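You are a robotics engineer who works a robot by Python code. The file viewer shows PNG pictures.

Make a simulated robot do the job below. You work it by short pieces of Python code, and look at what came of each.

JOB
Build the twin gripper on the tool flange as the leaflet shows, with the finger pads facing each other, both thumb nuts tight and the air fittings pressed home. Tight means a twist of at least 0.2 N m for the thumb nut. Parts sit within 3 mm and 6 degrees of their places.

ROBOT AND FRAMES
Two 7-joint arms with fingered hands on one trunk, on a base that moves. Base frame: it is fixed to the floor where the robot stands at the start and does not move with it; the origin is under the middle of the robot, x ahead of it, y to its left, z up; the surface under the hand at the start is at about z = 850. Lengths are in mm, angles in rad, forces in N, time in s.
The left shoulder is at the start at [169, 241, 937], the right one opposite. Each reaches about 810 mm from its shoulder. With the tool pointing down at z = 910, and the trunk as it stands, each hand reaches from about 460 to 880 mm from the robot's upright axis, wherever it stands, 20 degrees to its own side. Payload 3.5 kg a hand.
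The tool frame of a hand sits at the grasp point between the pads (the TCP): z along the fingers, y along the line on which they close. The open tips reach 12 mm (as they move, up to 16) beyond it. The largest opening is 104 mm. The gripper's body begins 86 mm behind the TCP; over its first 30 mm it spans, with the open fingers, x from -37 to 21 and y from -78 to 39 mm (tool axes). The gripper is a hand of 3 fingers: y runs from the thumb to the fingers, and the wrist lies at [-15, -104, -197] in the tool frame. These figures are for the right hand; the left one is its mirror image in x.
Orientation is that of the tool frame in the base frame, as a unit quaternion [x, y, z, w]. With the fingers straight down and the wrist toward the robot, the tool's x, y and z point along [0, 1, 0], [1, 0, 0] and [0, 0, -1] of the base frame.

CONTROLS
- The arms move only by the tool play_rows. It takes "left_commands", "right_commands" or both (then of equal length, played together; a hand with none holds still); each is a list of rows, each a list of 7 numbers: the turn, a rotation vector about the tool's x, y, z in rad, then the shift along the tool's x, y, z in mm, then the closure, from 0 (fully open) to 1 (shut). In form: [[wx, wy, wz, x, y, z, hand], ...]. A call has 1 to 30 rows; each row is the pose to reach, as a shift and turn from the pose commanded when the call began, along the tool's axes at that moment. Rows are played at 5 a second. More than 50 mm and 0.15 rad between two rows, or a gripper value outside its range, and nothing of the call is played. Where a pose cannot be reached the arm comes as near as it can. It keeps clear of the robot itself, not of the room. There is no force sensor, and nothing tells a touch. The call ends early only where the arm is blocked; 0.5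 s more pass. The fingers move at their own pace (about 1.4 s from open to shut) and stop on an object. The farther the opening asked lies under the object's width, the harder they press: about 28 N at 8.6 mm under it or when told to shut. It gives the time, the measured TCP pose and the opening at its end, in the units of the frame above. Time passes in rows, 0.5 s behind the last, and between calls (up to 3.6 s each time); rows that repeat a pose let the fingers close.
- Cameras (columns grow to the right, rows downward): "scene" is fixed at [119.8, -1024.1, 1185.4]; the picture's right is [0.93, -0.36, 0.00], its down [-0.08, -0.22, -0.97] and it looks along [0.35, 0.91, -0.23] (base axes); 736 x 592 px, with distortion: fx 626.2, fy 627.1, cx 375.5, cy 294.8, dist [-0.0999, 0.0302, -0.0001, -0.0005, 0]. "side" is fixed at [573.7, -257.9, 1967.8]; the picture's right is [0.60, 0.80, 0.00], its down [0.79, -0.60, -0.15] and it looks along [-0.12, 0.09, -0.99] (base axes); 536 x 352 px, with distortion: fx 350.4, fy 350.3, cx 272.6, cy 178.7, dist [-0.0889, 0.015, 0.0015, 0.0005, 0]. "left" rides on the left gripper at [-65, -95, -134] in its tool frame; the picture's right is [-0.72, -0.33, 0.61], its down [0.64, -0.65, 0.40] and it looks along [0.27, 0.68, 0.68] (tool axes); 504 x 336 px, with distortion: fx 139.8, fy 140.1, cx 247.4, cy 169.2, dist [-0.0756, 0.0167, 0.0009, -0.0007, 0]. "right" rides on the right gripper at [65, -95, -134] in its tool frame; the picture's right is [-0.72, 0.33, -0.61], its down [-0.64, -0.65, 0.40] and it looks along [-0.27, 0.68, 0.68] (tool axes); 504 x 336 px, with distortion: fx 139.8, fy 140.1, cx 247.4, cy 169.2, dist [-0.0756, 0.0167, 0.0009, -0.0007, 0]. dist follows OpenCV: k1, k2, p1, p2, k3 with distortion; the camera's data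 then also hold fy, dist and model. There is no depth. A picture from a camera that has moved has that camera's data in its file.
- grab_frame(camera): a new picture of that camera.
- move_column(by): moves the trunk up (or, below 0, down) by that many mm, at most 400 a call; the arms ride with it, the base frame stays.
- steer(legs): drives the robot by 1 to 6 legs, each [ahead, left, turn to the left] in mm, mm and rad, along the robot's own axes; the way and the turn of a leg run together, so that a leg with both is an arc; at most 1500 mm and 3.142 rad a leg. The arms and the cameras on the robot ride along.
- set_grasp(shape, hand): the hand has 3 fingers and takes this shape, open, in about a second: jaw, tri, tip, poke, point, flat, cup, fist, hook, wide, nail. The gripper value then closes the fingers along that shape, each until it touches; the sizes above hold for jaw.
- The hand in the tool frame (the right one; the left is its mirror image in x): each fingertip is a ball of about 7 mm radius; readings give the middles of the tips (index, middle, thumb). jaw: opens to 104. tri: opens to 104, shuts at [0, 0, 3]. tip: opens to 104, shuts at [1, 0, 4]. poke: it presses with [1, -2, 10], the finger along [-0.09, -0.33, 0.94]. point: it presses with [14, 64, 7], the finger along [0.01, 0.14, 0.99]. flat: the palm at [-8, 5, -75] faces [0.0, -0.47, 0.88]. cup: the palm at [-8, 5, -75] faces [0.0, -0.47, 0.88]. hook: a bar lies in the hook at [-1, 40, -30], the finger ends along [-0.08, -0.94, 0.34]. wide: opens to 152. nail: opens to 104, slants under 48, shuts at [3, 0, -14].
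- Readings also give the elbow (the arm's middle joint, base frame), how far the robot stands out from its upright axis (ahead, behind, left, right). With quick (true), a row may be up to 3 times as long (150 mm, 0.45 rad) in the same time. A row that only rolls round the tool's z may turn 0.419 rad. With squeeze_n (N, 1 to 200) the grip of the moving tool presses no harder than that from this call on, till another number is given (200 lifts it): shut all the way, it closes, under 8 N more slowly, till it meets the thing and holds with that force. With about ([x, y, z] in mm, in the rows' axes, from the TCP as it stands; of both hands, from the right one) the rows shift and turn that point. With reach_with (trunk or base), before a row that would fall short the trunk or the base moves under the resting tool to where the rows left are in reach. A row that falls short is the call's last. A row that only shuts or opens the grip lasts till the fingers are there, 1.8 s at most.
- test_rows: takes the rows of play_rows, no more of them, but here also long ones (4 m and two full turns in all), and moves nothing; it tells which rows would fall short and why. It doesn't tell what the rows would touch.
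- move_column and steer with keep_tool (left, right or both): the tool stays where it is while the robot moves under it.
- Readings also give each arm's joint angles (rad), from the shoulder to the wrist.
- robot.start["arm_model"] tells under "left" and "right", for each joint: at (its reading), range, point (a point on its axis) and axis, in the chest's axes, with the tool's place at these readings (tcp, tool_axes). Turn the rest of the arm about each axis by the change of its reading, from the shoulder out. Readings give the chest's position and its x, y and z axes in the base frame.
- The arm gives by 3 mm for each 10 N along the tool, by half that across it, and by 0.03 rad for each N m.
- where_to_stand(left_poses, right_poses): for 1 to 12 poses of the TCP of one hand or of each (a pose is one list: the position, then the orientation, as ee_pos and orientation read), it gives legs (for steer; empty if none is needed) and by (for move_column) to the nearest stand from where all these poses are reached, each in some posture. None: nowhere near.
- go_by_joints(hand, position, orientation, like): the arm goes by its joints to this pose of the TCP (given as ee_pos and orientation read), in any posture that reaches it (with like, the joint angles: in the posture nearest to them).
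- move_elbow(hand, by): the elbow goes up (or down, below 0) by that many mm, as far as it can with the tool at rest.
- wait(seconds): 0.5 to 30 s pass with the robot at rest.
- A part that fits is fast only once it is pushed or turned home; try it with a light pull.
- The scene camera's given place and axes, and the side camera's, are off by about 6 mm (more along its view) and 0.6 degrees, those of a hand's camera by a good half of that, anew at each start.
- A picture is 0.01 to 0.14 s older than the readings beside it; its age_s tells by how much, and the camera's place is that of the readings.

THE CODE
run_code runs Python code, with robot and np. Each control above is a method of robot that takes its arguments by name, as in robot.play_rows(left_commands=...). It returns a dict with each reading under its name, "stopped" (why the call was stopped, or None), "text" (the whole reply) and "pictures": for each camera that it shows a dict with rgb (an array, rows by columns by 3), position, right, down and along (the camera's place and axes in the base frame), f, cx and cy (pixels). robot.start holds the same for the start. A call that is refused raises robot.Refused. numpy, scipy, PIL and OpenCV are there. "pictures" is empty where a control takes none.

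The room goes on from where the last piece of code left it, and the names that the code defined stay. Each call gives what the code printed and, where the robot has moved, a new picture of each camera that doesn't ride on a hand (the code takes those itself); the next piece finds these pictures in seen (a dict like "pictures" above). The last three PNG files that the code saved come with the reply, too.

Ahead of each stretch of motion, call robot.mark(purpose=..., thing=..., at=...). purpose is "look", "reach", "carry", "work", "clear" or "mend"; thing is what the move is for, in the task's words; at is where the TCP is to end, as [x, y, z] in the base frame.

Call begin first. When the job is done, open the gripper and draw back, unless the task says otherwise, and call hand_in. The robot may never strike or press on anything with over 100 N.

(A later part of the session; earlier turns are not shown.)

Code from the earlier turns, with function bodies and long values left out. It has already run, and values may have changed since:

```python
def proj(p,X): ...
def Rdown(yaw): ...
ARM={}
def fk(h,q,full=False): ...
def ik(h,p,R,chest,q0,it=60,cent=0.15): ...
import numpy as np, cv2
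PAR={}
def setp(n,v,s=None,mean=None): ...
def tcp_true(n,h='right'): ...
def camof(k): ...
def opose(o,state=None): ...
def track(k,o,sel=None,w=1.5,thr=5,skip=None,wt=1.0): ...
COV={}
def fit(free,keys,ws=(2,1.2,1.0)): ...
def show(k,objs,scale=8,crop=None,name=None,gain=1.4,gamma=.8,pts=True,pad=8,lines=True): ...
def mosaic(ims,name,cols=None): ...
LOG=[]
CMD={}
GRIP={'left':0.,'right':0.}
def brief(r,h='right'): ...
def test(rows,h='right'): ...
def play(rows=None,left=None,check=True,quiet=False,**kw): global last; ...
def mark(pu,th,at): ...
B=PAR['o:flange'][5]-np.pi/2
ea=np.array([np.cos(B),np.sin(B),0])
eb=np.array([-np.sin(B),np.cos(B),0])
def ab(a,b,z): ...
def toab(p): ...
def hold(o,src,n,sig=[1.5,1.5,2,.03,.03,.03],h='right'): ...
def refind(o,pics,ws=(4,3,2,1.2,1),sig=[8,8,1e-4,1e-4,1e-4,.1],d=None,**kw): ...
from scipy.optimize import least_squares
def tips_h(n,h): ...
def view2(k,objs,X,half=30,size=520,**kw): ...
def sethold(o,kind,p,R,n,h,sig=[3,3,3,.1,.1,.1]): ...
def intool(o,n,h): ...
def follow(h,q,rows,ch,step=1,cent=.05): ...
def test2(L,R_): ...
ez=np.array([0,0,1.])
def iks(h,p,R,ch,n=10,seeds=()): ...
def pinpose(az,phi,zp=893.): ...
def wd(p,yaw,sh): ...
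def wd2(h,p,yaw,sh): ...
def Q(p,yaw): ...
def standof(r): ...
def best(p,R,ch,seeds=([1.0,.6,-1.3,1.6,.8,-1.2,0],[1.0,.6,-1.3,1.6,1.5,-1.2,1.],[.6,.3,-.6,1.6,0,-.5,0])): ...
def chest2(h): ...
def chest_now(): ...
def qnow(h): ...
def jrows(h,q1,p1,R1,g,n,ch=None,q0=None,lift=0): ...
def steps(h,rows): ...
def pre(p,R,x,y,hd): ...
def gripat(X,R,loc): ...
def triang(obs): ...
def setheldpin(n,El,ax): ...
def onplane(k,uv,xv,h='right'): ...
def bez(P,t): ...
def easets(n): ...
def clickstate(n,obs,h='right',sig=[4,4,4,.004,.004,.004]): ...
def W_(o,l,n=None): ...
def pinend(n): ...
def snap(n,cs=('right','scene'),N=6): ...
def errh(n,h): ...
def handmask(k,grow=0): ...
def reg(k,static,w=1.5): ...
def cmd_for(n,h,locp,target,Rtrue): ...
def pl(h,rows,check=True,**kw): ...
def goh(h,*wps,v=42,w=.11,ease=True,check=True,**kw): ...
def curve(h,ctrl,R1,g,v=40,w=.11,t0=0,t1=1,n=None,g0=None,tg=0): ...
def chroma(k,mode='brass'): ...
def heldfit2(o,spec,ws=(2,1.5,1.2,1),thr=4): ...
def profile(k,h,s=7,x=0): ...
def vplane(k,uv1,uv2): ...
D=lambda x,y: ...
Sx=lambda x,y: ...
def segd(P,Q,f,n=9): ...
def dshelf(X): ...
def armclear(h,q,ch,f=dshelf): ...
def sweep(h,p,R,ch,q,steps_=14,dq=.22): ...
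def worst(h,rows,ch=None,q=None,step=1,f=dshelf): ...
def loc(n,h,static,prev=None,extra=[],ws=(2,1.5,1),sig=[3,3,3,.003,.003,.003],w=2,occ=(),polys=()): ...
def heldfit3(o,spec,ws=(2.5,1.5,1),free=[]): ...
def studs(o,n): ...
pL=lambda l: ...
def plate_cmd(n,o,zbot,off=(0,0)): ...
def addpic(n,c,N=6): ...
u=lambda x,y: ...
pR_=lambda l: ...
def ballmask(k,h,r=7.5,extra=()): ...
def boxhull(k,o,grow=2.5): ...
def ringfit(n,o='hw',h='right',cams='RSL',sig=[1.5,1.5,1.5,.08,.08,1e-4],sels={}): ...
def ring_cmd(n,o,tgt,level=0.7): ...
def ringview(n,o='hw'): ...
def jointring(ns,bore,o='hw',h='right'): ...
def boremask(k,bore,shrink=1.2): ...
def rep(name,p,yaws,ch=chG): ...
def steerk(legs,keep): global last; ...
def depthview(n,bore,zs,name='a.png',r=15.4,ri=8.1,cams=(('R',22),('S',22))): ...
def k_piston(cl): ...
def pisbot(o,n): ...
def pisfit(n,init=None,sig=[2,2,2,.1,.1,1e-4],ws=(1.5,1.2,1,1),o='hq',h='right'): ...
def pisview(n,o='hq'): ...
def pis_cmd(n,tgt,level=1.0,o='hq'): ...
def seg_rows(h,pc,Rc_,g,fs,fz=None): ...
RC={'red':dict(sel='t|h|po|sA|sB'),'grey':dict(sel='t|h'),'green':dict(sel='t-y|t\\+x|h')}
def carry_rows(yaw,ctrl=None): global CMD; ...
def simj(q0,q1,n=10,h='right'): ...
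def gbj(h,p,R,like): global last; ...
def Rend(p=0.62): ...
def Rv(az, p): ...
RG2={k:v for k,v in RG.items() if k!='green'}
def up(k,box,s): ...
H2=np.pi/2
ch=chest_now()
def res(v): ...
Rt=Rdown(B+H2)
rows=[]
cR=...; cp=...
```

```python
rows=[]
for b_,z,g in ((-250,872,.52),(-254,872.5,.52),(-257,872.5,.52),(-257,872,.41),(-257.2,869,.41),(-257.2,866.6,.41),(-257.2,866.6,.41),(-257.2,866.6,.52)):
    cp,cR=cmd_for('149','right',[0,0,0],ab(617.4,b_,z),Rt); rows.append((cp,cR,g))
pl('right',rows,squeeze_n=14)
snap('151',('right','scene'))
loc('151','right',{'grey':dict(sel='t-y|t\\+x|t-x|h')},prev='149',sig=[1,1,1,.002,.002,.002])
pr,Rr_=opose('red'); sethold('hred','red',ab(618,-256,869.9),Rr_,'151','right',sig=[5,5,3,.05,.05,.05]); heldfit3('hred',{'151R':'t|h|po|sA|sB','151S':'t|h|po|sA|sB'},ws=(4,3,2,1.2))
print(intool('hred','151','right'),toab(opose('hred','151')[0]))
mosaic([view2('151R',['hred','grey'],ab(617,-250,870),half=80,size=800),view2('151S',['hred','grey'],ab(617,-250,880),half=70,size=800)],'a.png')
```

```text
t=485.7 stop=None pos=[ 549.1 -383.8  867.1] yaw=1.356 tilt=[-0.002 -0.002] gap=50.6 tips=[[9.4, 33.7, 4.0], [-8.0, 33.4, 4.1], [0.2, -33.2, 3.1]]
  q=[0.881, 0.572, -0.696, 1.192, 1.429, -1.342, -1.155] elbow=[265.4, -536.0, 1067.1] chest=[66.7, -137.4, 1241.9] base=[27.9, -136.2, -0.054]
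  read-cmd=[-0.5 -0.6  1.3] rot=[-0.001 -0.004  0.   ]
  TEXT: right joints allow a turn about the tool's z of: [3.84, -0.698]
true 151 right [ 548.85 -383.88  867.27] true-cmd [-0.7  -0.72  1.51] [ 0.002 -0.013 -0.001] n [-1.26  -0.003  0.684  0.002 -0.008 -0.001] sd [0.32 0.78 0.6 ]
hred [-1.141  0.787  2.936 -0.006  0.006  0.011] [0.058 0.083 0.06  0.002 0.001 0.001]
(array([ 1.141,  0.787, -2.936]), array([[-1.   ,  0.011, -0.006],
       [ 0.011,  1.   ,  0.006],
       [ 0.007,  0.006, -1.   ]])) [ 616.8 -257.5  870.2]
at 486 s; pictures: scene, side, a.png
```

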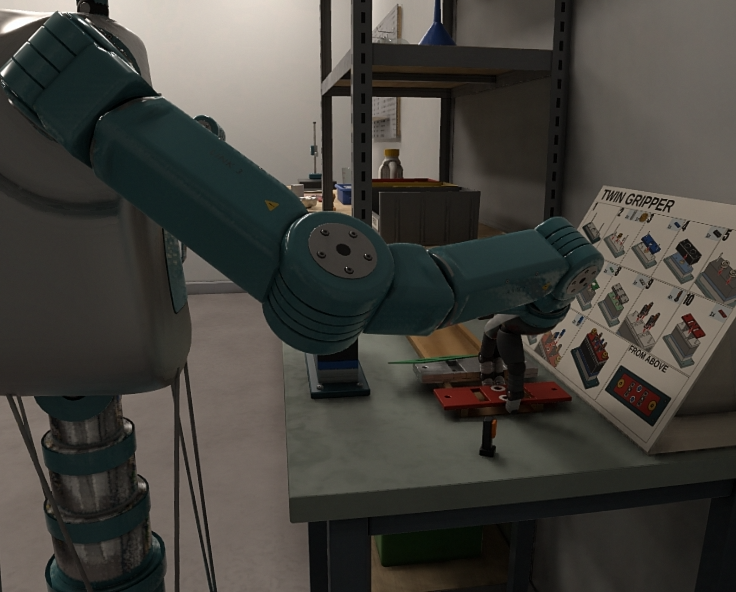

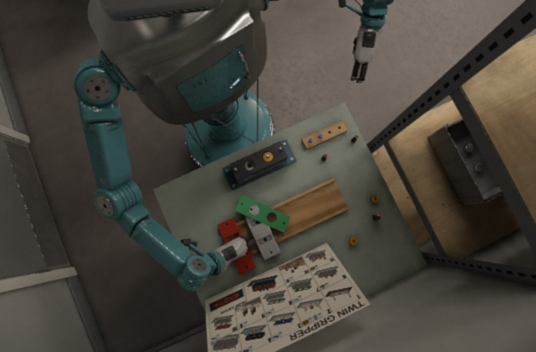

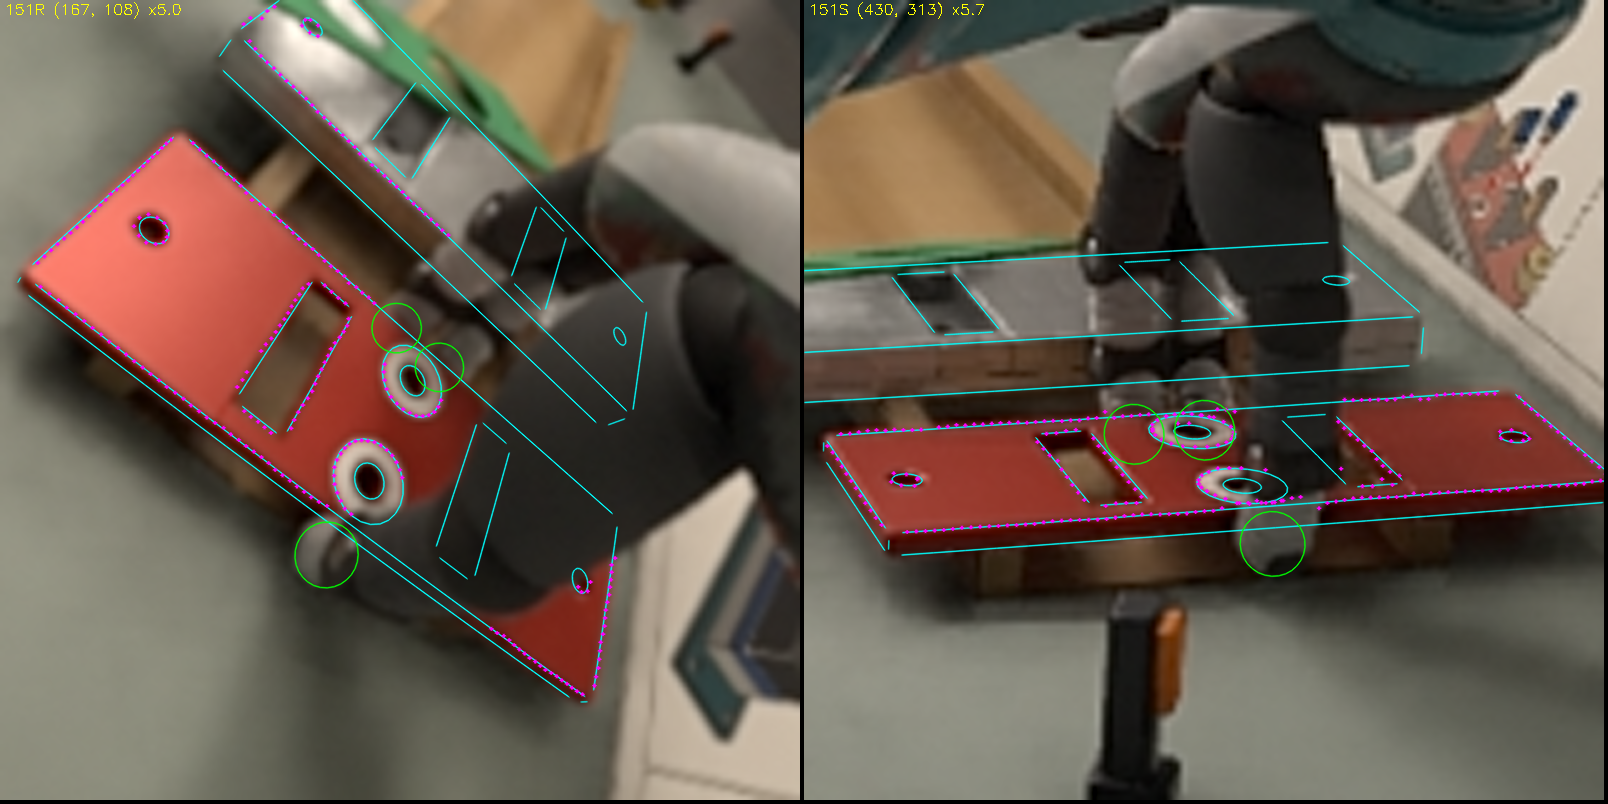

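```python
for i in range(37,48):
    c,r=LOG[i]; print(i,round(r['time'],1),toab(c[0]).round(1),round(np.arctan2(c[1][1,1],c[1][0,1]),2),round(c[1][2,2],2),r['right_finger_gap'],r['right_fingertips'])
for tgt in [(500,-220,1000),(520,-220,985),(540,-220,975)]:
  for yaw in (B,B+.3):
    p0=CMD['right'][0]
    rowsR=curve('right',[p0+[0,0,90],ab(590,-245,tgt[2]),ab(*tgt)],Rdown(yaw),GRIP['right'],v=25,w=.09,t0=.25,t1=1)
    F=follow('right',qnow('right'),rowsR,ch,2); print(tgt,round(yaw,2),len(rowsR),test(rowsR),F[-1][0].round(2),round(min(f[2] for f in F),2),toab(F[-1][3]).round())
```

```text
37 86.8 [ 610.9 -256.7  865.4] 1.36 -1.0 50.7 [[9.1, 31.9, 3.2], [-8.2, 33.4, 3.9], [0.1, -33.3, 3.2]]
38 88.0 [ 610.9 -256.7  895.4] 1.36 -1.0 50.2 [[9.1, 31.9, 3.2], [-8.1, 31.9, 4.1], [0.1, -33.8, 3.5]]
39 92.3 [ 482. -385.  864.] -0.21 -1.0 50.1 [[9.1, 31.9, 3.2], [-8.1, 31.9, 4.1], [0.1, -33.8, 3.5]]
40 93.5 [ 482. -385.  864.] -0.21 -1.0 63.8 [[9.3, 39.1, 4.1], [-9.0, 38.5, 3.9], [0.5, -39.5, 2.7]]
41 94.7 [ 479.9 -375.2  934. ] -0.21 -1.0 64.9 [[9.3, 39.1, 4.1], [-9.0, 38.5, 3.9], [0.6, -41.8, 3.4]]
42 98.5 [610.4 -80.2 883.4] -0.24 -1.0 45.8 [[0.1, 28.6, 3.9], [-9.2, -4.9, -46.6], [0.1, -31.0, 3.3]]
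43 101.3 [610.4 -96.2 922.2] -0.01 -1.0 45.8 [[0.1, 28.6, 3.9], [-9.2, -4.9, -46.6], [0.1, -31.0, 3.3]]
44 108.2 [607.7 -87.  888.5] 1.35 -1.0 61.6 [[5.4, 37.9, 4.7], [-10.6, 37.8, 4.1], [0.7, -39.5, 2.0]]
45 109.6 [608.7 -88.3 864.8] 1.35 -1.0 62.3 [[5.4, 37.9, 4.7], [-10.2, 38.7, 4.3], [0.7, -39.5, 2.0]]
46 110.9 [608.7 -88.3 864.8] 1.35 -1.0 51.0 [[6.5, 32.4, 4.2], [-11.1, 33.3, 4.5], [0.2, -34.2, 3.1]]
47 112.4 [608.7 -88.3 909.8] 1.35 -1.0 22.2 [[5.8, 15.7, 3.8], [-11.3, 18.1, 3.8], [0.7, -18.9, 2.9]]
(500, -220, 1000) -0.21 25 True [ 1.41  0.81 -1.47  2.36  0.74 -1.7   1.64] 0.15 [ 404. -515. 1184.]
(500, -220, 1000) 0.09 20 True [ 1.16  0.91 -1.18  2.36  0.74 -1.5   1.14] 0.16 [ 372. -544. 1150.]
(520, -220, 985) -0.21 25 True [ 1.3   0.8  -1.39  2.28  0.67 -1.67  1.54] 0.23 [ 399. -514. 1162.]
(520, -220, 985) 0.09 20 True [ 1.09  0.89 -1.14  2.28  0.71 -1.46  1.07] 0.24 [ 369. -540. 1136.]
(540, -220, 975) -0.21 25 True [ 1.23  0.78 -1.33  2.2   0.63 -1.64  1.46] 0.31 [ 395. -511. 1147.]
(540, -220, 975) 0.09 20 True [ 1.06  0.86 -1.11  2.19  0.69 -1.42  1.01] 0.32 [ 368. -535. 1127.]
at 486 s; pictures: scene, side
```

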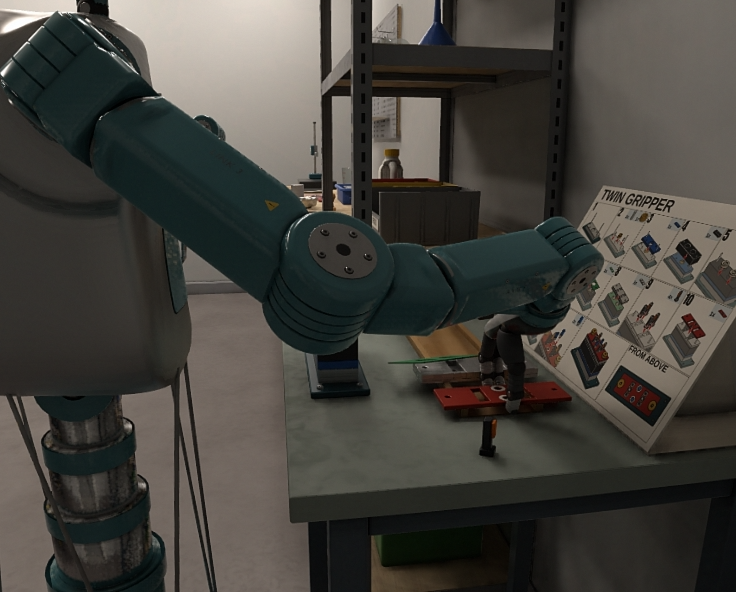

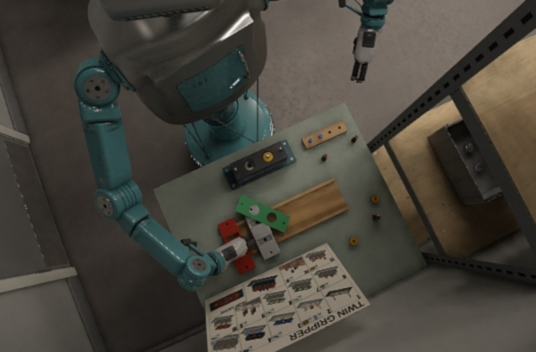

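```python
dy=.45; HP=ab(560,-225,975)
RL=Rv(-H2+dy,0.1); dirL=RL[:,2].copy(); dirL[2]=0; dirL/=np.linalg.norm(dirL)
PL=HP-73*dirL; PL0=PL-60*dirL+[0,0,20]
for P_ in (PL,PL0):
    r=iks('left',P_,RL,ch,8,seeds=[[1.1,.3,-1.1,1.56,1.5,-1.1,2.36]])
    print(toab(P_).round(),[(float(x[0]),x[1].tolist(),round(armclear('left',x[1],ch))) for x in r[:6]])
q0=qnow('left'); q1=ik('left',PL0,RL,ch,[1.05,.55,-1.05,1.75,1.65,-1.19,2.35],40,0)[0]; print(q1.round(2))
for t,s in zip(np.linspace(0,1,11),simj(q0,q1,10,'left')): print(s,round(armclear('left',q0+(q1-q0)*t,ch)))
p0=CMD['right'][0]
rowsR=curve('right',[p0+[0,0,80],ab(595,-250,972),HP],Rdown(B+dy),GRIP['right'],v=22,w=.08,t0=.3,t1=1)
print(len(rowsR),steps('right',rowsR),test(rowsR))
mark('mend','red cover to the left hand (tong for the fallen piston)',HP)
pl('right',rowsR,squeeze_n=14)
snap('152',('right','scene'))
PAR['n:152:right'][:]=PAR['n:151:right']
heldfit3('hred',{'152R':'t|h|po|sA|sB'}); print(intool('hred','152','right'))
mosaic([show('152R',['hred'],700),show('152S',['hred'],900,pad=30)],'a.png')
```

```text
[ 528. -159.  975.] [(0.7, [1.09, 0.4, -1.36, 1.81, -2.15, 0.84, 0.07], 122), (0.7, [1.03, 0.38, -1.28, 1.81, -2.16, 0.89, 0.02], 128), (0.31, [0.45, -0.09, -0.52, 1.81, 0.61, -1.48, 2.57], 244), (0.31, [0.45, -0.09, -0.52, 1.81, 0.61, -1.48, 2.57], 244), (0.31, [0.45, -0.09, -0.52, 1.81, 0.61, -1.48, 2.57], 244), (0.1, [1.98, 0.07, -2.46, 1.81, 2.64, 0.21, 2.43], 112)]
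[ 502. -105.  995.] [(0.5, [1.13, 0.61, -1.37, 2.01, -2.08, 0.83, 0.08], 116), (0.5, [1.2, 0.62, -1.45, 2.01, -2.08, 0.77, 0.13], 111), (0.41, [0.41, 0.03, -0.43, 2.01, 0.72, -1.6, 2.6], 198), (0.4, [0.41, 0.03, -0.44, 2.01, 0.72, -1.59, 2.6], 201), (0.39, [0.41, 0.04, -0.45, 2.01, 0.73, -1.58, 2.61], 201), (0.3, [1.89, 0.43, -2.27, 2.01, 0.54, -0.23, -2.02], 90)]
[ 0.78  0.47 -0.95  2.01  0.99 -1.13  3.  ]
([284.0, 294.0, 1001.0], 0.0, -0.7, [-81.0, 374.0, 1190.0]) 171
([301.0, 295.0, 1003.0], 0.13, -0.53, [-44.0, 397.0, 1217.0]) 144
([326.0, 282.0, 1003.0], 0.23, -0.37, [-0.0, 413.0, 1233.0]) 112
([357.0, 256.0, 999.0], 0.32, -0.21, [48.0, 422.0, 1238.0]) 79
([390.0, 216.0, 992.0], 0.42, -0.05, [96.0, 422.0, 1230.0]) 57
([419.0, 166.0, 985.0], 0.55, 0.1, [141.0, 415.0, 1212.0]) 61
([445.0, 108.0, 979.0], 0.72, 0.24, [180.0, 399.0, 1184.0]) 90
([465.0, 47.0, 978.0], 0.92, 0.38, [211.0, 375.0, 1150.0]) 110
([480.0, -11.0, 981.0], 1.13, 0.52, [232.0, 345.0, 1111.0]) 122
([492.0, -63.0, 988.0], 1.32, 0.71, [243.0, 308.0, 1071.0]) 137
([502.0, -105.0, 995.0], 1.47, 1.79, [243.0, 265.0, 1034.0]) 151
22 (np.float64(6.8823697381239946), np.float64(0.07623338691859484)) True
t=490.6 stop=None pos=[ 498.2 -339.5  975.1] yaw=0.233 tilt=[0. 0.] gap=51.5 tips=[[9.4, 33.7, 4.0], [-9.2, 33.1, 3.7], [0.6, -34.3, 2.6]]
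  q=[0.747, 0.696, -0.672, 2.122, 0.654, -1.52, 0.611] elbow=[229.4, -566.0, 1055.5] chest=[66.7, -137.5, 1241.9] base=[27.9, -136.2, -0.054]
  read-cmd=[-1.1 -0.5  0.1] rot=[-0.    -0.    -0.003]
  TEXT: right joints allow a turn about the tool's z of: [0.698, -3.665]
hred [-1.18   0.302  2.232 -0.015 -0.009  0.015] [0.061 0.156 0.167 0.004 0.002 0.002]
(array([ 1.18 ,  0.302, -2.232]), array([[-1.   ,  0.014,  0.009],
       [ 0.015,  1.   ,  0.015],
       [-0.009,  0.015, -1.   ]]))
at 491 s; pictures: scene, side, a.png
```

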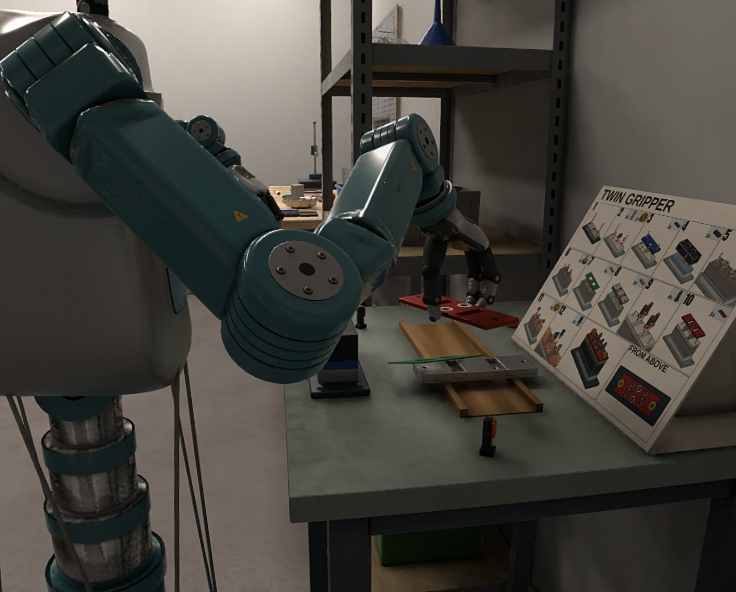

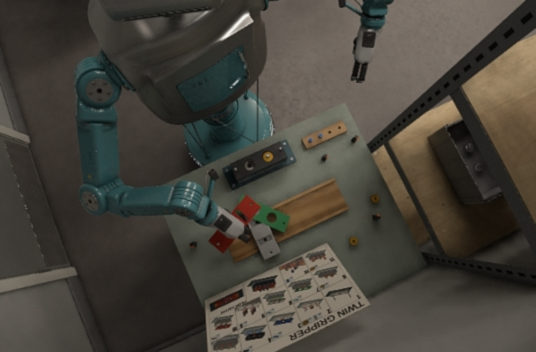

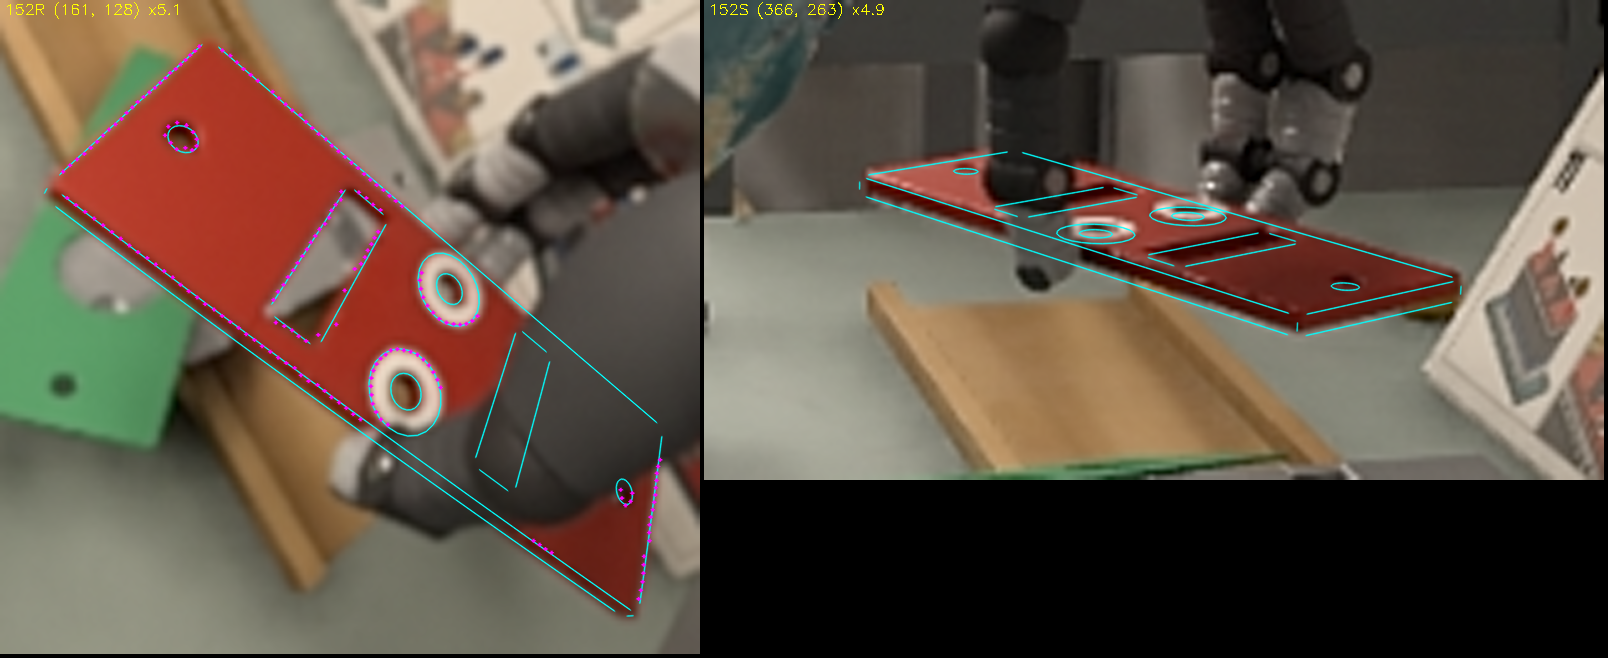

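```python
print(ARM['left']['rng'].T)
pr,Rr_=opose('hred','152'); print(toab(pr),Rr_.round(3))
xs=Rr_[:,0]*np.sign(Rr_[:,0]@eb); az=np.arctan2(-xs@eb,-xs@ea); print(az+H2)
RL=Rv(az,0.1); PL=pr+73*xs-2.6*ez; PL0=PL+55*xs+[0,0,25]
for P_ in (PL0,PL):
    q=ik('left',P_,RL,ch,[.55,.2,-.6,2.01,.82,-1.45,2.75],40,0)[0]
    S=sweep('left',P_,RL,ch,q,8,.15); S.sort(key=lambda s:s[0][0])
    for qq,e in S: 
        pts=fk('left',qq,True)[2]@ch[1].T+ch[0]; print(qq.round(2),toab(pts[3]).round(),toab(pts[5]).round())
    print()
```

```text
[[-1.152 -0.401 -2.566  0.035 -2.862 -2.007 -3.002]
 [ 2.967  2.566  2.566  2.513  2.862  2.007  3.002]]
[ 557.9 -225.4  977.6] [[ 0.242  0.97   0.004]
 [-0.97   0.242  0.012]
 [ 0.01  -0.006  1.   ]]
0.45891775264326595
[ 0.29 -0.35 -0.19  2.02  0.42 -1.82  2.27] [172.  25. 970.] [ 405.   49. 1122.]
[ 0.3  -0.27 -0.24  2.02  0.48 -1.78  2.35] [175.  48. 964.] [ 405.   49. 1122.]
[ 0.33 -0.19 -0.3   2.02  0.55 -1.74  2.43] [178.  71. 960.] [ 405.   49. 1122.]
[ 0.36 -0.11 -0.35  2.02  0.61 -1.69  2.5 ] [183.  94. 958.] [ 405.   49. 1122.]
[ 0.39 -0.03 -0.41  2.02  0.67 -1.63  2.58] [188. 118. 959.] [ 405.   49. 1122.]
[ 0.42  0.05 -0.47  2.02  0.72 -1.57  2.65] [194. 141. 963.] [ 405.   49. 1122.]
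[ 0.47  0.12 -0.54  2.02  0.77 -1.51  2.72] [201. 163. 968.] [ 405.   49. 1122.]
[ 0.51  0.19 -0.6   2.02  0.81 -1.45  2.78] [209. 185. 976.] [ 405.   49. 1122.]
[ 0.56  0.26 -0.68  2.02  0.86 -1.38  2.84] [217. 205. 986.] [ 405.   49. 1122.]
[ 0.62  0.33 -0.75  2.02  0.89 -1.31  2.9 ] [225. 223. 998.] [ 405.   49. 1122.]
[ 0.68  0.38 -0.83  2.02  0.92 -1.24  2.96] [ 233.  240. 1011.] [ 405.   49. 1122.]

[ 0.31 -0.36 -0.3   1.83  0.38 -1.63  2.3 ] [180.  20. 974.] [ 430.   -0. 1098.]
[ 0.34 -0.29 -0.36  1.83  0.44 -1.59  2.38] [185.  42. 969.] [ 430.   -0. 1098.]
[ 0.37 -0.21 -0.42  1.83  0.5  -1.55  2.46] [191.  64. 966.] [ 430.   -0. 1098.]
[ 0.41 -0.13 -0.48  1.83  0.56 -1.51  2.54] [198.  86. 966.] [ 430.   -0. 1098.]
[ 0.45 -0.06 -0.55  1.83  0.62 -1.46  2.61] [206. 107. 968.] [ 430.   -0. 1098.]
[ 0.5   0.01 -0.62  1.83  0.67 -1.4   2.68] [215. 128. 972.] [ 430.   -0. 1098.]
[ 0.55  0.07 -0.69  1.83  0.72 -1.35  2.75] [224. 148. 978.] [ 430.   -0. 1098.]
[ 0.6   0.13 -0.77  1.83  0.76 -1.29  2.82] [234. 166. 987.] [ 430.   -0. 1098.]
[ 0.66  0.19 -0.84  1.83  0.81 -1.23  2.88] [244. 184. 997.] [ 430.   -0. 1098.]
[ 0.73  0.24 -0.93  1.83  0.84 -1.16  2.95] [ 254.  199. 1009.] [ 430.   -0. 1098.]
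at 491 s; pictures: none, as the robot has not moved
```

```python
dy=.15; HP=ab(535,-225,980); RL=Rv(-H2+dy,0.1); xs=-(ea*np.cos(-H2+dy)+eb*np.sin(-H2+dy))
PL=HP+73*xs; PL0=ab(490,-75,1005)
q0=qnow('left'); q1=ik('left',PL0,RL,ch,[.85,.45,-.9,1.85,1.35,-1.3,2.55],40,0)[0]; print(q1.round(2),ik('left',PL,RL,ch,q1,40,0)[0].round(2))
cl=[round(armclear('left',q0+(q1-q0)*t,ch)) for t in np.linspace(0,1,11)]; print(cl,simj(q0,q1,5,'left'))
assert min(cl)>45
mark('mend','red cover (tong for the fallen piston)',PL)
last=robot.set_grasp(shape='tri',hand='left'); GRIP['left']=0
gbj('left',PL0,RL,q1)
snap('153',('left','scene','side'))
```

```text
[ 0.81  0.52 -0.83  1.88  1.38 -1.25  2.53] [ 0.87  0.28 -0.94  1.64  1.25 -1.18  2.52]
[171, 146, 115, 82, 56, 52, 64, 71, 87, 101, 119] [([284.0, 294.0, 1001.0], 0.0, -0.7, [-81.0, 374.0, 1190.0]), ([323.0, 286.0, 1010.0], 0.25, -0.42, [-3.0, 412.0, 1233.0]), ([382.0, 226.0, 1007.0], 0.46, -0.15, [90.0, 423.0, 1233.0]), ([434.0, 127.0, 999.0], 0.75, 0.11, [174.0, 403.0, 1192.0]), ([469.0, 17.0, 999.0], 1.12, 0.35, [228.0, 354.0, 1123.0]), ([490.0, -75.0, 1005.0], 1.47, 1.51, [244.0, 281.0, 1047.0])]
t=495.1 stop=None pos=[ 462.9 -178.4 1005. ] yaw=1.525 tilt=[-0.063 -0.993] gap=102.9 tips=[[-9.1, 56.3, 2.5], [8.9, 58.9, 3.0], [-0.4, -58.6, 1.0]]
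  q=[0.815, 0.52, -0.838, 1.88, 1.379, -1.25, 2.527] elbow=[295.6, 219.9, 1047.2] chest=[66.6, -137.4, 1242.4] base=[27.9, -136.2, -0.054]
  read-cmd=[ 0.1 -0.9  0. ] rot=[0.002 0.002 0.001]
None
at 495 s; pictures: scene, side
```

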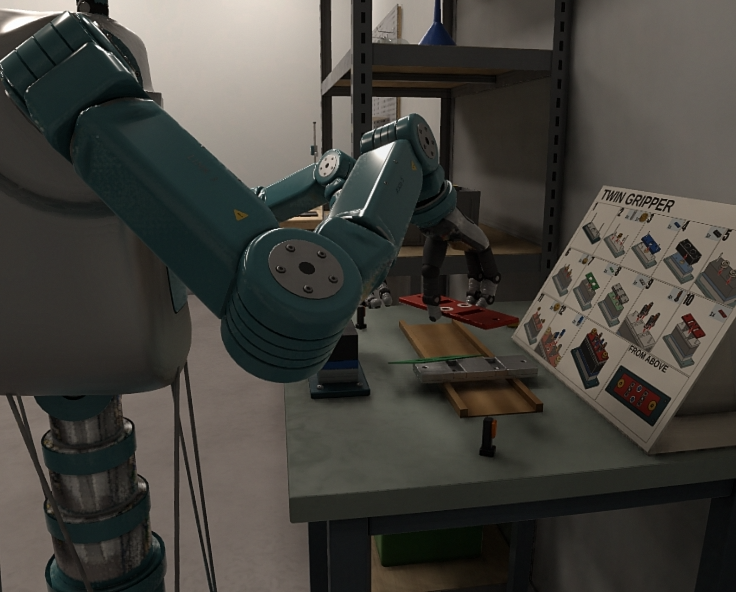

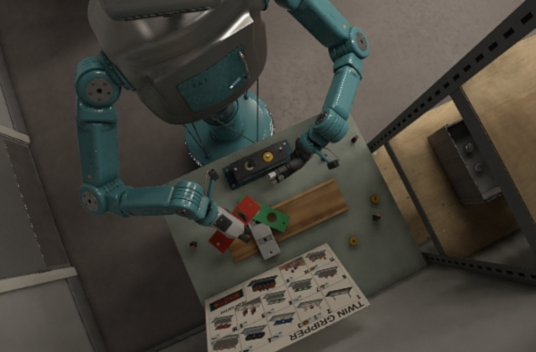

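```python
Lr=curve('left',[PL+60*xs+[0,0,5],PL+32*xs],RL,.66,n=9)
Rr=curve('right',[HP],Rdown(B+dy),GRIP['right'],n=9)
print(steps('left',Lr),steps('right',Rr),test2(Lr,Rr))
play(Rr,left=Lr,check=False,quiet=True); brief(last); brief(last,'left')
snap('154',('left','right','scene'))
PAR['n:154:right'][:]=PAR['n:152:right']
heldfit3('hred',{'154R':'t|h|po|sA|sB'})
setp('n:154:left',np.zeros(6),[4,4,4,.006,.006,.006])
mosaic([show('154L',['hred'],800,pad=30),show('154R',['hred'],800,pad=30)],'a.png')
```

```text
(np.float64(7.7412294759591465), np.float64(0.0)) (np.float64(3.1868871959955096), np.float64(0.03749999999999594)) True
t=497.4 stop=None pos=[ 474.4 -333.8  979.8] yaw=-0.061 tilt=[ 0.003 -0.003] gap=51.8 tips=[[9.4, 33.7, 4.0], [-9.2, 33.1, 3.7], [0.6, -34.3, 2.6]]
  q=[0.726, 0.621, -0.71, 2.246, 0.445, -1.777, 0.922] elbow=[230.5, -547.0, 1043.4] chest=[66.6, -137.5, 1242.4] base=[27.9, -136.2, -0.054]
  read-cmd=[-0.5 -0.1 -0.2] rot=[-0.003 -0.003  0.004]
  TEXT: left joints allow a turn about the tool's z of: [3.84, -1.745] | right joints allow a turn about the tool's z of: [0.349, -4.014]
t=497.4 stop=None pos=[ 481.3 -230.3  981.1] yaw=1.496 tilt=[-0.066 -0.993] gap=34.9 tips=[[-9.7, 25.3, 4.8], [8.7, 24.4, 3.2], [-0.7, -25.0, 3.0]]
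  q=[0.848, 0.354, -0.906, 1.689, 1.299, -1.204, 2.487] elbow=[315.2, 174.2, 1039.3] chest=[66.6, -137.5, 1242.4] base=[27.9, -136.2, -0.054]
  read-cmd=[-0.3 -1.4  1.1] rot=[ 0.002 -0.001 -0.002]
  TEXT: left joints allow a turn about the tool's z of: [3.84, -1.745] | right joints allow a turn about the tool's z of: [0.349, -4.014]
hred [-1.381  0.328  2.988 -0.018  0.003  0.007] [0.076 0.171 0.19  0.004 0.003 0.002]
at 497 s; pictures: scene, side, a.png
```

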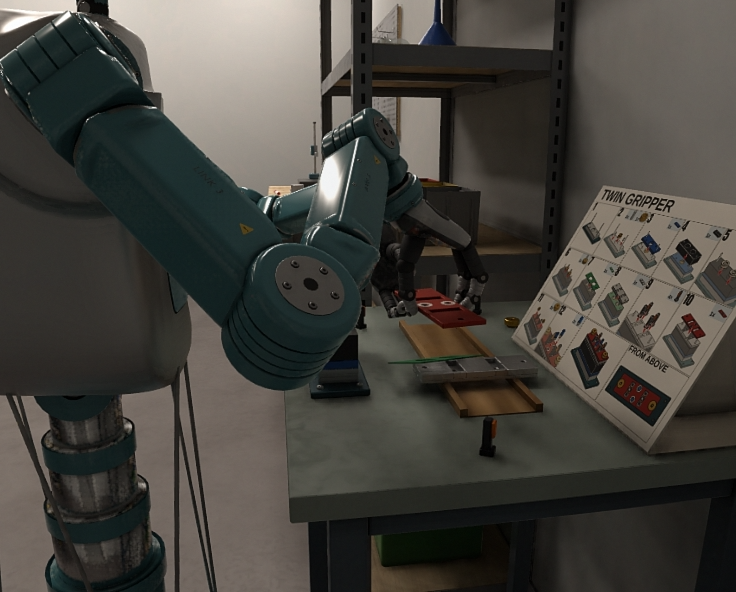

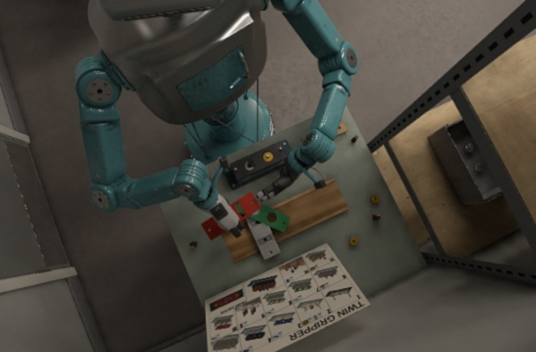

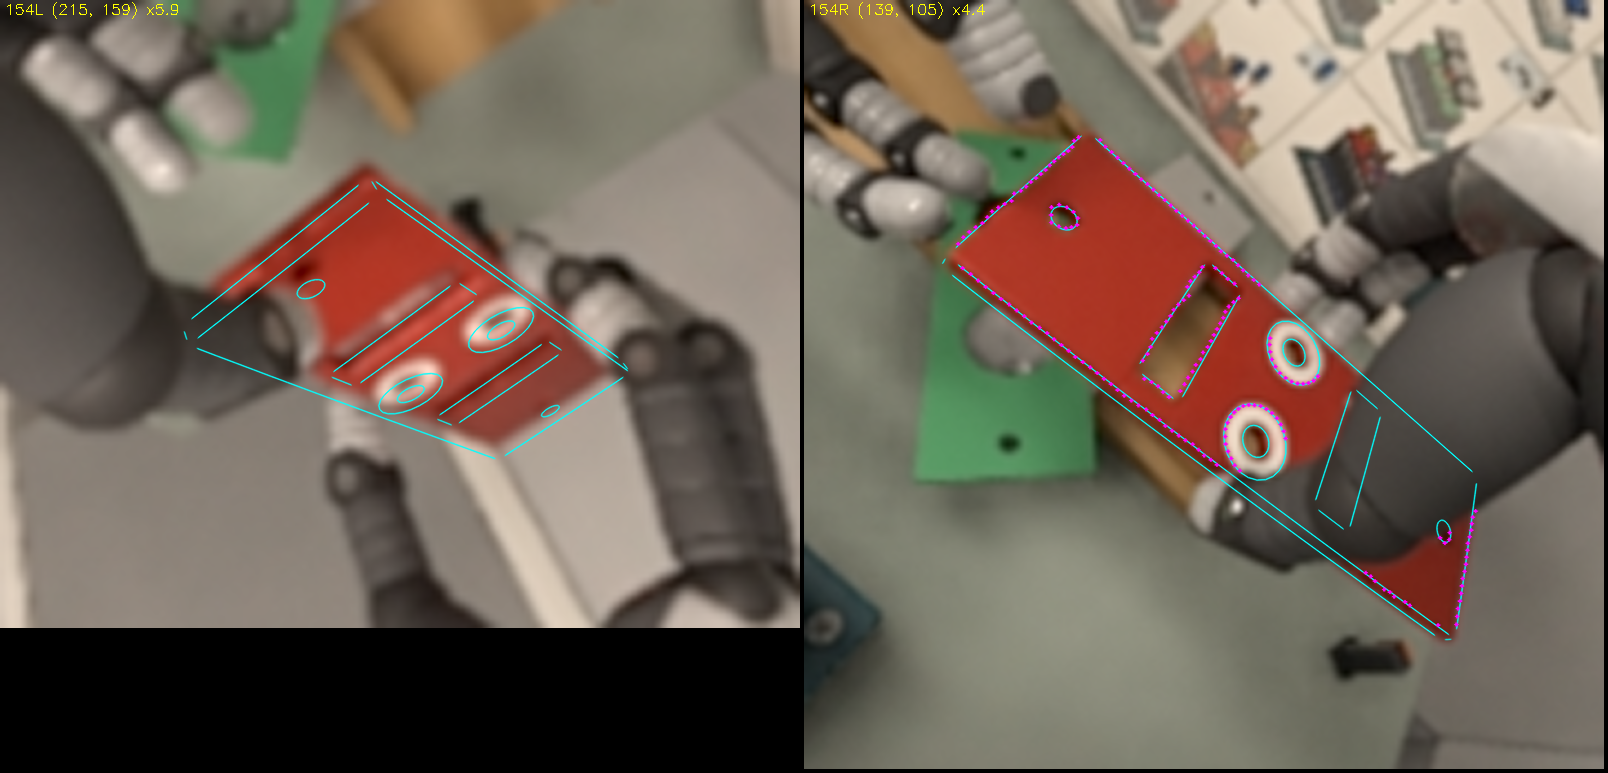

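```python
handmask('154L')
for w in (5,3):
    track('154L','hred',w=w,sel='t|po|h|sA|sB'); fit(['n:154:left'],[('154L','hred')],ws=(w,w*.7))
track('154L','hred',w=2,sel='t|po|h|sA|sB'); fit(['n:154:left'],[('154L','hred')],ws=(2,1.5,1))
print(PAR['n:154:left'],COV['n:154:left'])
pl_,Rl=intool('hred','154','left'); print(pl_,Rl.round(3),[ (pl_+s*73*Rl[:,0]).round(1) for s in (1,-1)])
im=show('154R',['hred'],800,pad=40); 
mosaic([view2('154L',['hred'],tcp_true('154','left')[0]-40*xs,half=60,size=800),view2('154R',['hred'],tcp_true('154','left')[0]-10*xs,half=60,size=800)],'a.png')
```

```text
[-1.251  5.135  3.442 -0.009  0.005  0.011] [0.55  1.111 0.732 0.002 0.004 0.003]
[ -0.198 -10.871 108.013] [[-0.    -1.    -0.003]
 [-0.09   0.003 -0.996]
 [ 0.996 -0.    -0.09 ]] [array([ -0.2, -17.5, 180.7]), array([-0.2, -4.3, 35.3])]
at 497 s; pictures: a.png
```

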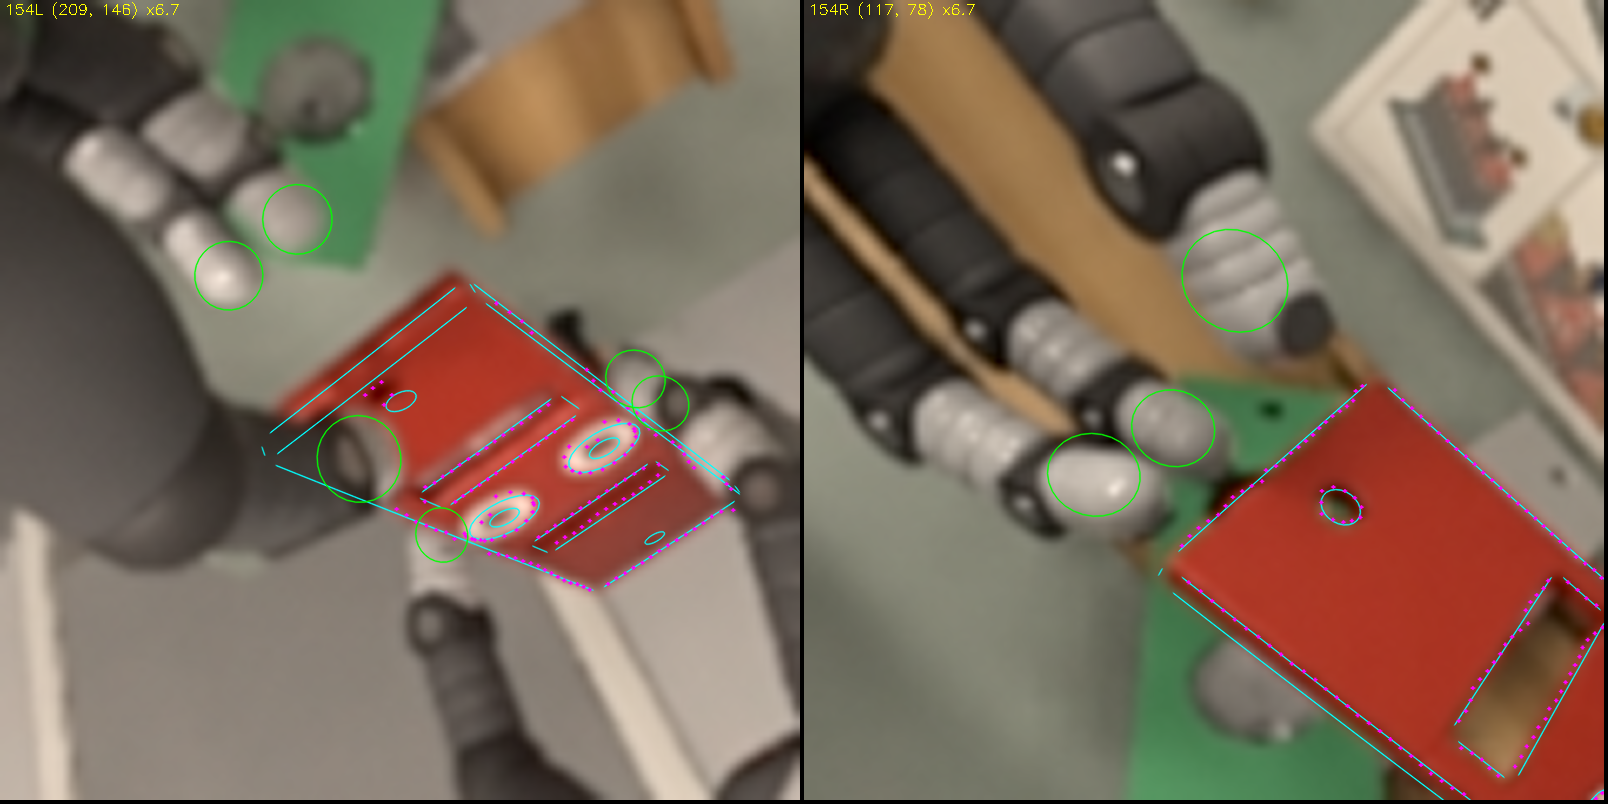

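```python
key='n:154:left'
def res(v):
    PAR[key][:]=v; p,R=opose('hred','154'); s=np.sign(R[:,0]@eb); c=camof('154L')
    r=[proj(c,p+s*73*R[:,0])[0]-(264.9,203.7), proj(c,p+16*R[:,1]*np.sign(R[:,1]@ea))[0]-(298.6,212.2), proj(c,p-16*R[:,1]*np.sign(R[:,1]@ea))[0]-(283.6,222.3)]
    T=tips_h('154','left'); c=camof('154R')
    r+=[.5*(proj(c,T[2])[0]-(117+(1255-804)/6.7-.5,78+305/6.7-.5))]
    return np.r_[np.concatenate(r)/.4,v/[4,4,4,.006,.006,.006]]
r=least_squares(res,np.zeros(6)); print(r.x,r.fun.round(1)); setp(key,r.x,[3,3,3,.005,.005,.005])
track('154L','hred',w=1.2,sel='t|po|h'); fit([key],[('154L','hred')],ws=(1.2,1,.8)); print(PAR[key])
pl_,Rl=intool('hred','154','left'); print(pl_,Rl.round(3),[ (pl_+s*73*Rl[:,0]).round(1) for s in (1,-1)])
mosaic([view2('154L',['hred'],tcp_true('154','left')[0]-40*xs,half=60,size=800),view2('154R',['hred'],tcp_true('154','left')[0]-10*xs,half=60,size=800)],'a.png')
```

```text
[-1.078  0.15   4.558  0.002 -0.001 -0.   ] [ 3.7  1.2 -0.9 -1.2 -0.8  0.3  3.1 -0.3 -0.3  0.   1.1  0.3 -0.2 -0.1]
[-2.442 -2.982  3.141  0.005  0.001  0.002]
[ -1.801 -11.82   99.679] [[-0.009 -1.    -0.006]
 [-0.105  0.007 -0.994]
 [ 0.994 -0.008 -0.105]] [array([ -2.5, -19.5, 172.3]), array([-1.1, -4.2, 27.1])]
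at 497 s; pictures: a.png
```

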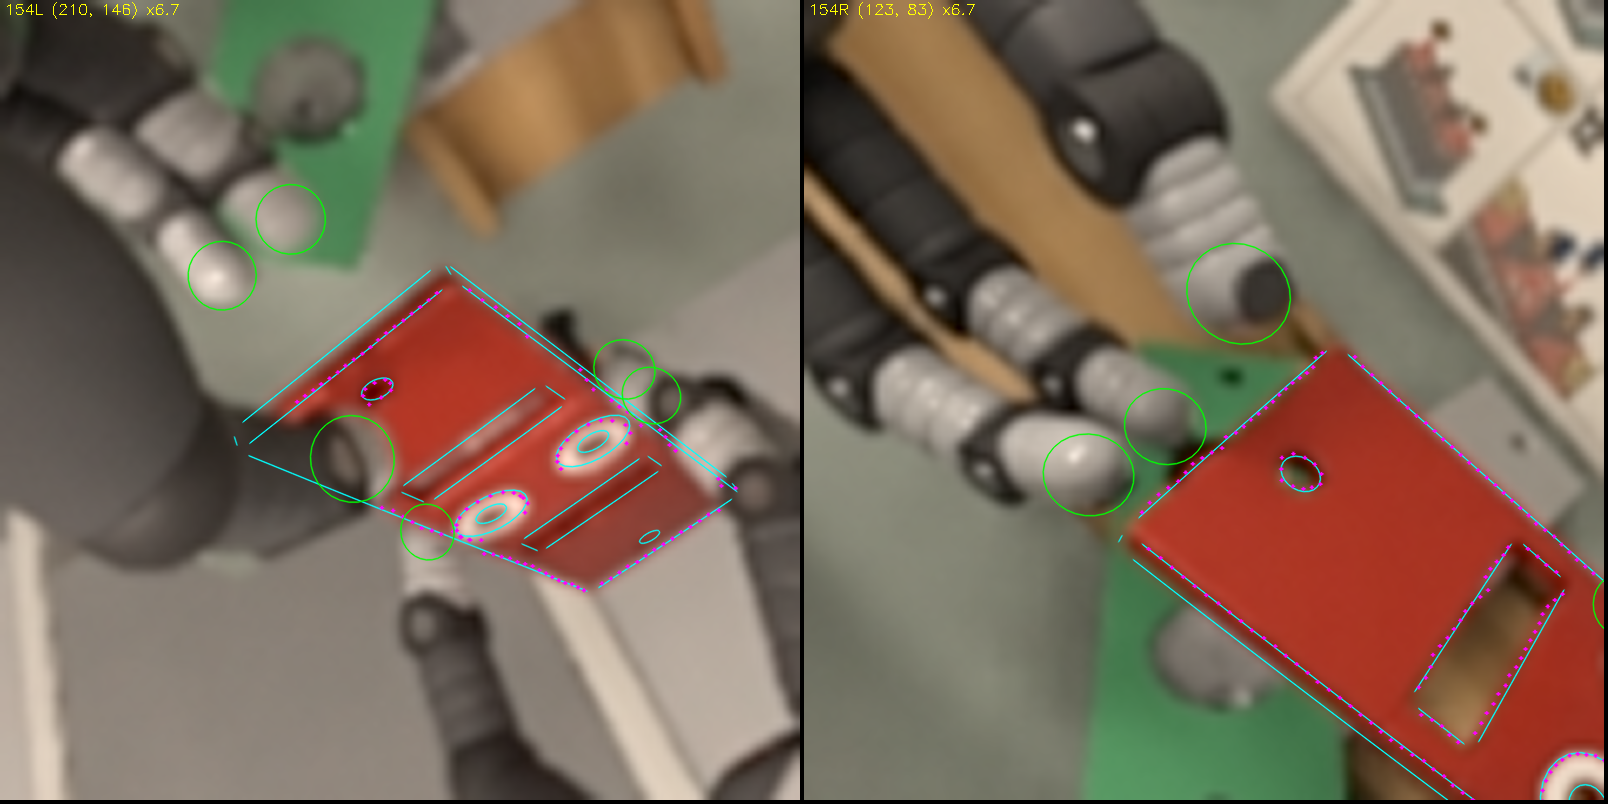

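```python
p,R=CMD['left']; d=R@np.array([-1.0,-1.8,26.8])
mark('mend','red cover (tong for the fallen piston)',p+d)
pl('left',[(p+d*f,R,.66) for f in (.2,.55,.85,1)]+[(p+d,R,1.)],squeeze_n=200)
snap('155',('left','right'))
PAR['n:155:right'][:]=PAR['n:154:right']; PAR['n:155:left'][:]=PAR['n:154:left']
mosaic([view2('155L',['hred'],tcp_true('155','left')[0]-40*xs,half=60,size=800),view2('155R',['hred'],tcp_true('155','left')[0]-10*xs,half=60,size=800)],'a.png')
```

```text
t=501.4 stop=None pos=[ 481.3 -255.6  979.5] yaw=1.522 tilt=[-0.069 -0.992] gap=0.0 tips=[[-14.2, 3.7, 3.8], [8.5, 4.3, 3.2], [-0.1, -6.4, 2.0]]
  q=[0.867, 0.281, -0.932, 1.642, 1.258, -1.197, 2.513] elbow=[322.2, 150.5, 1039.5] chest=[66.6, -137.5, 1242.4] base=[27.9, -136.2, -0.054]
  read-cmd=[0.4 0.2 0.4] rot=[ 0.003  0.002 -0.005]
  TEXT: left joints allow a turn about the tool's z of: [3.665, -1.745]
at 501 s; pictures: scene, side, a.png
```

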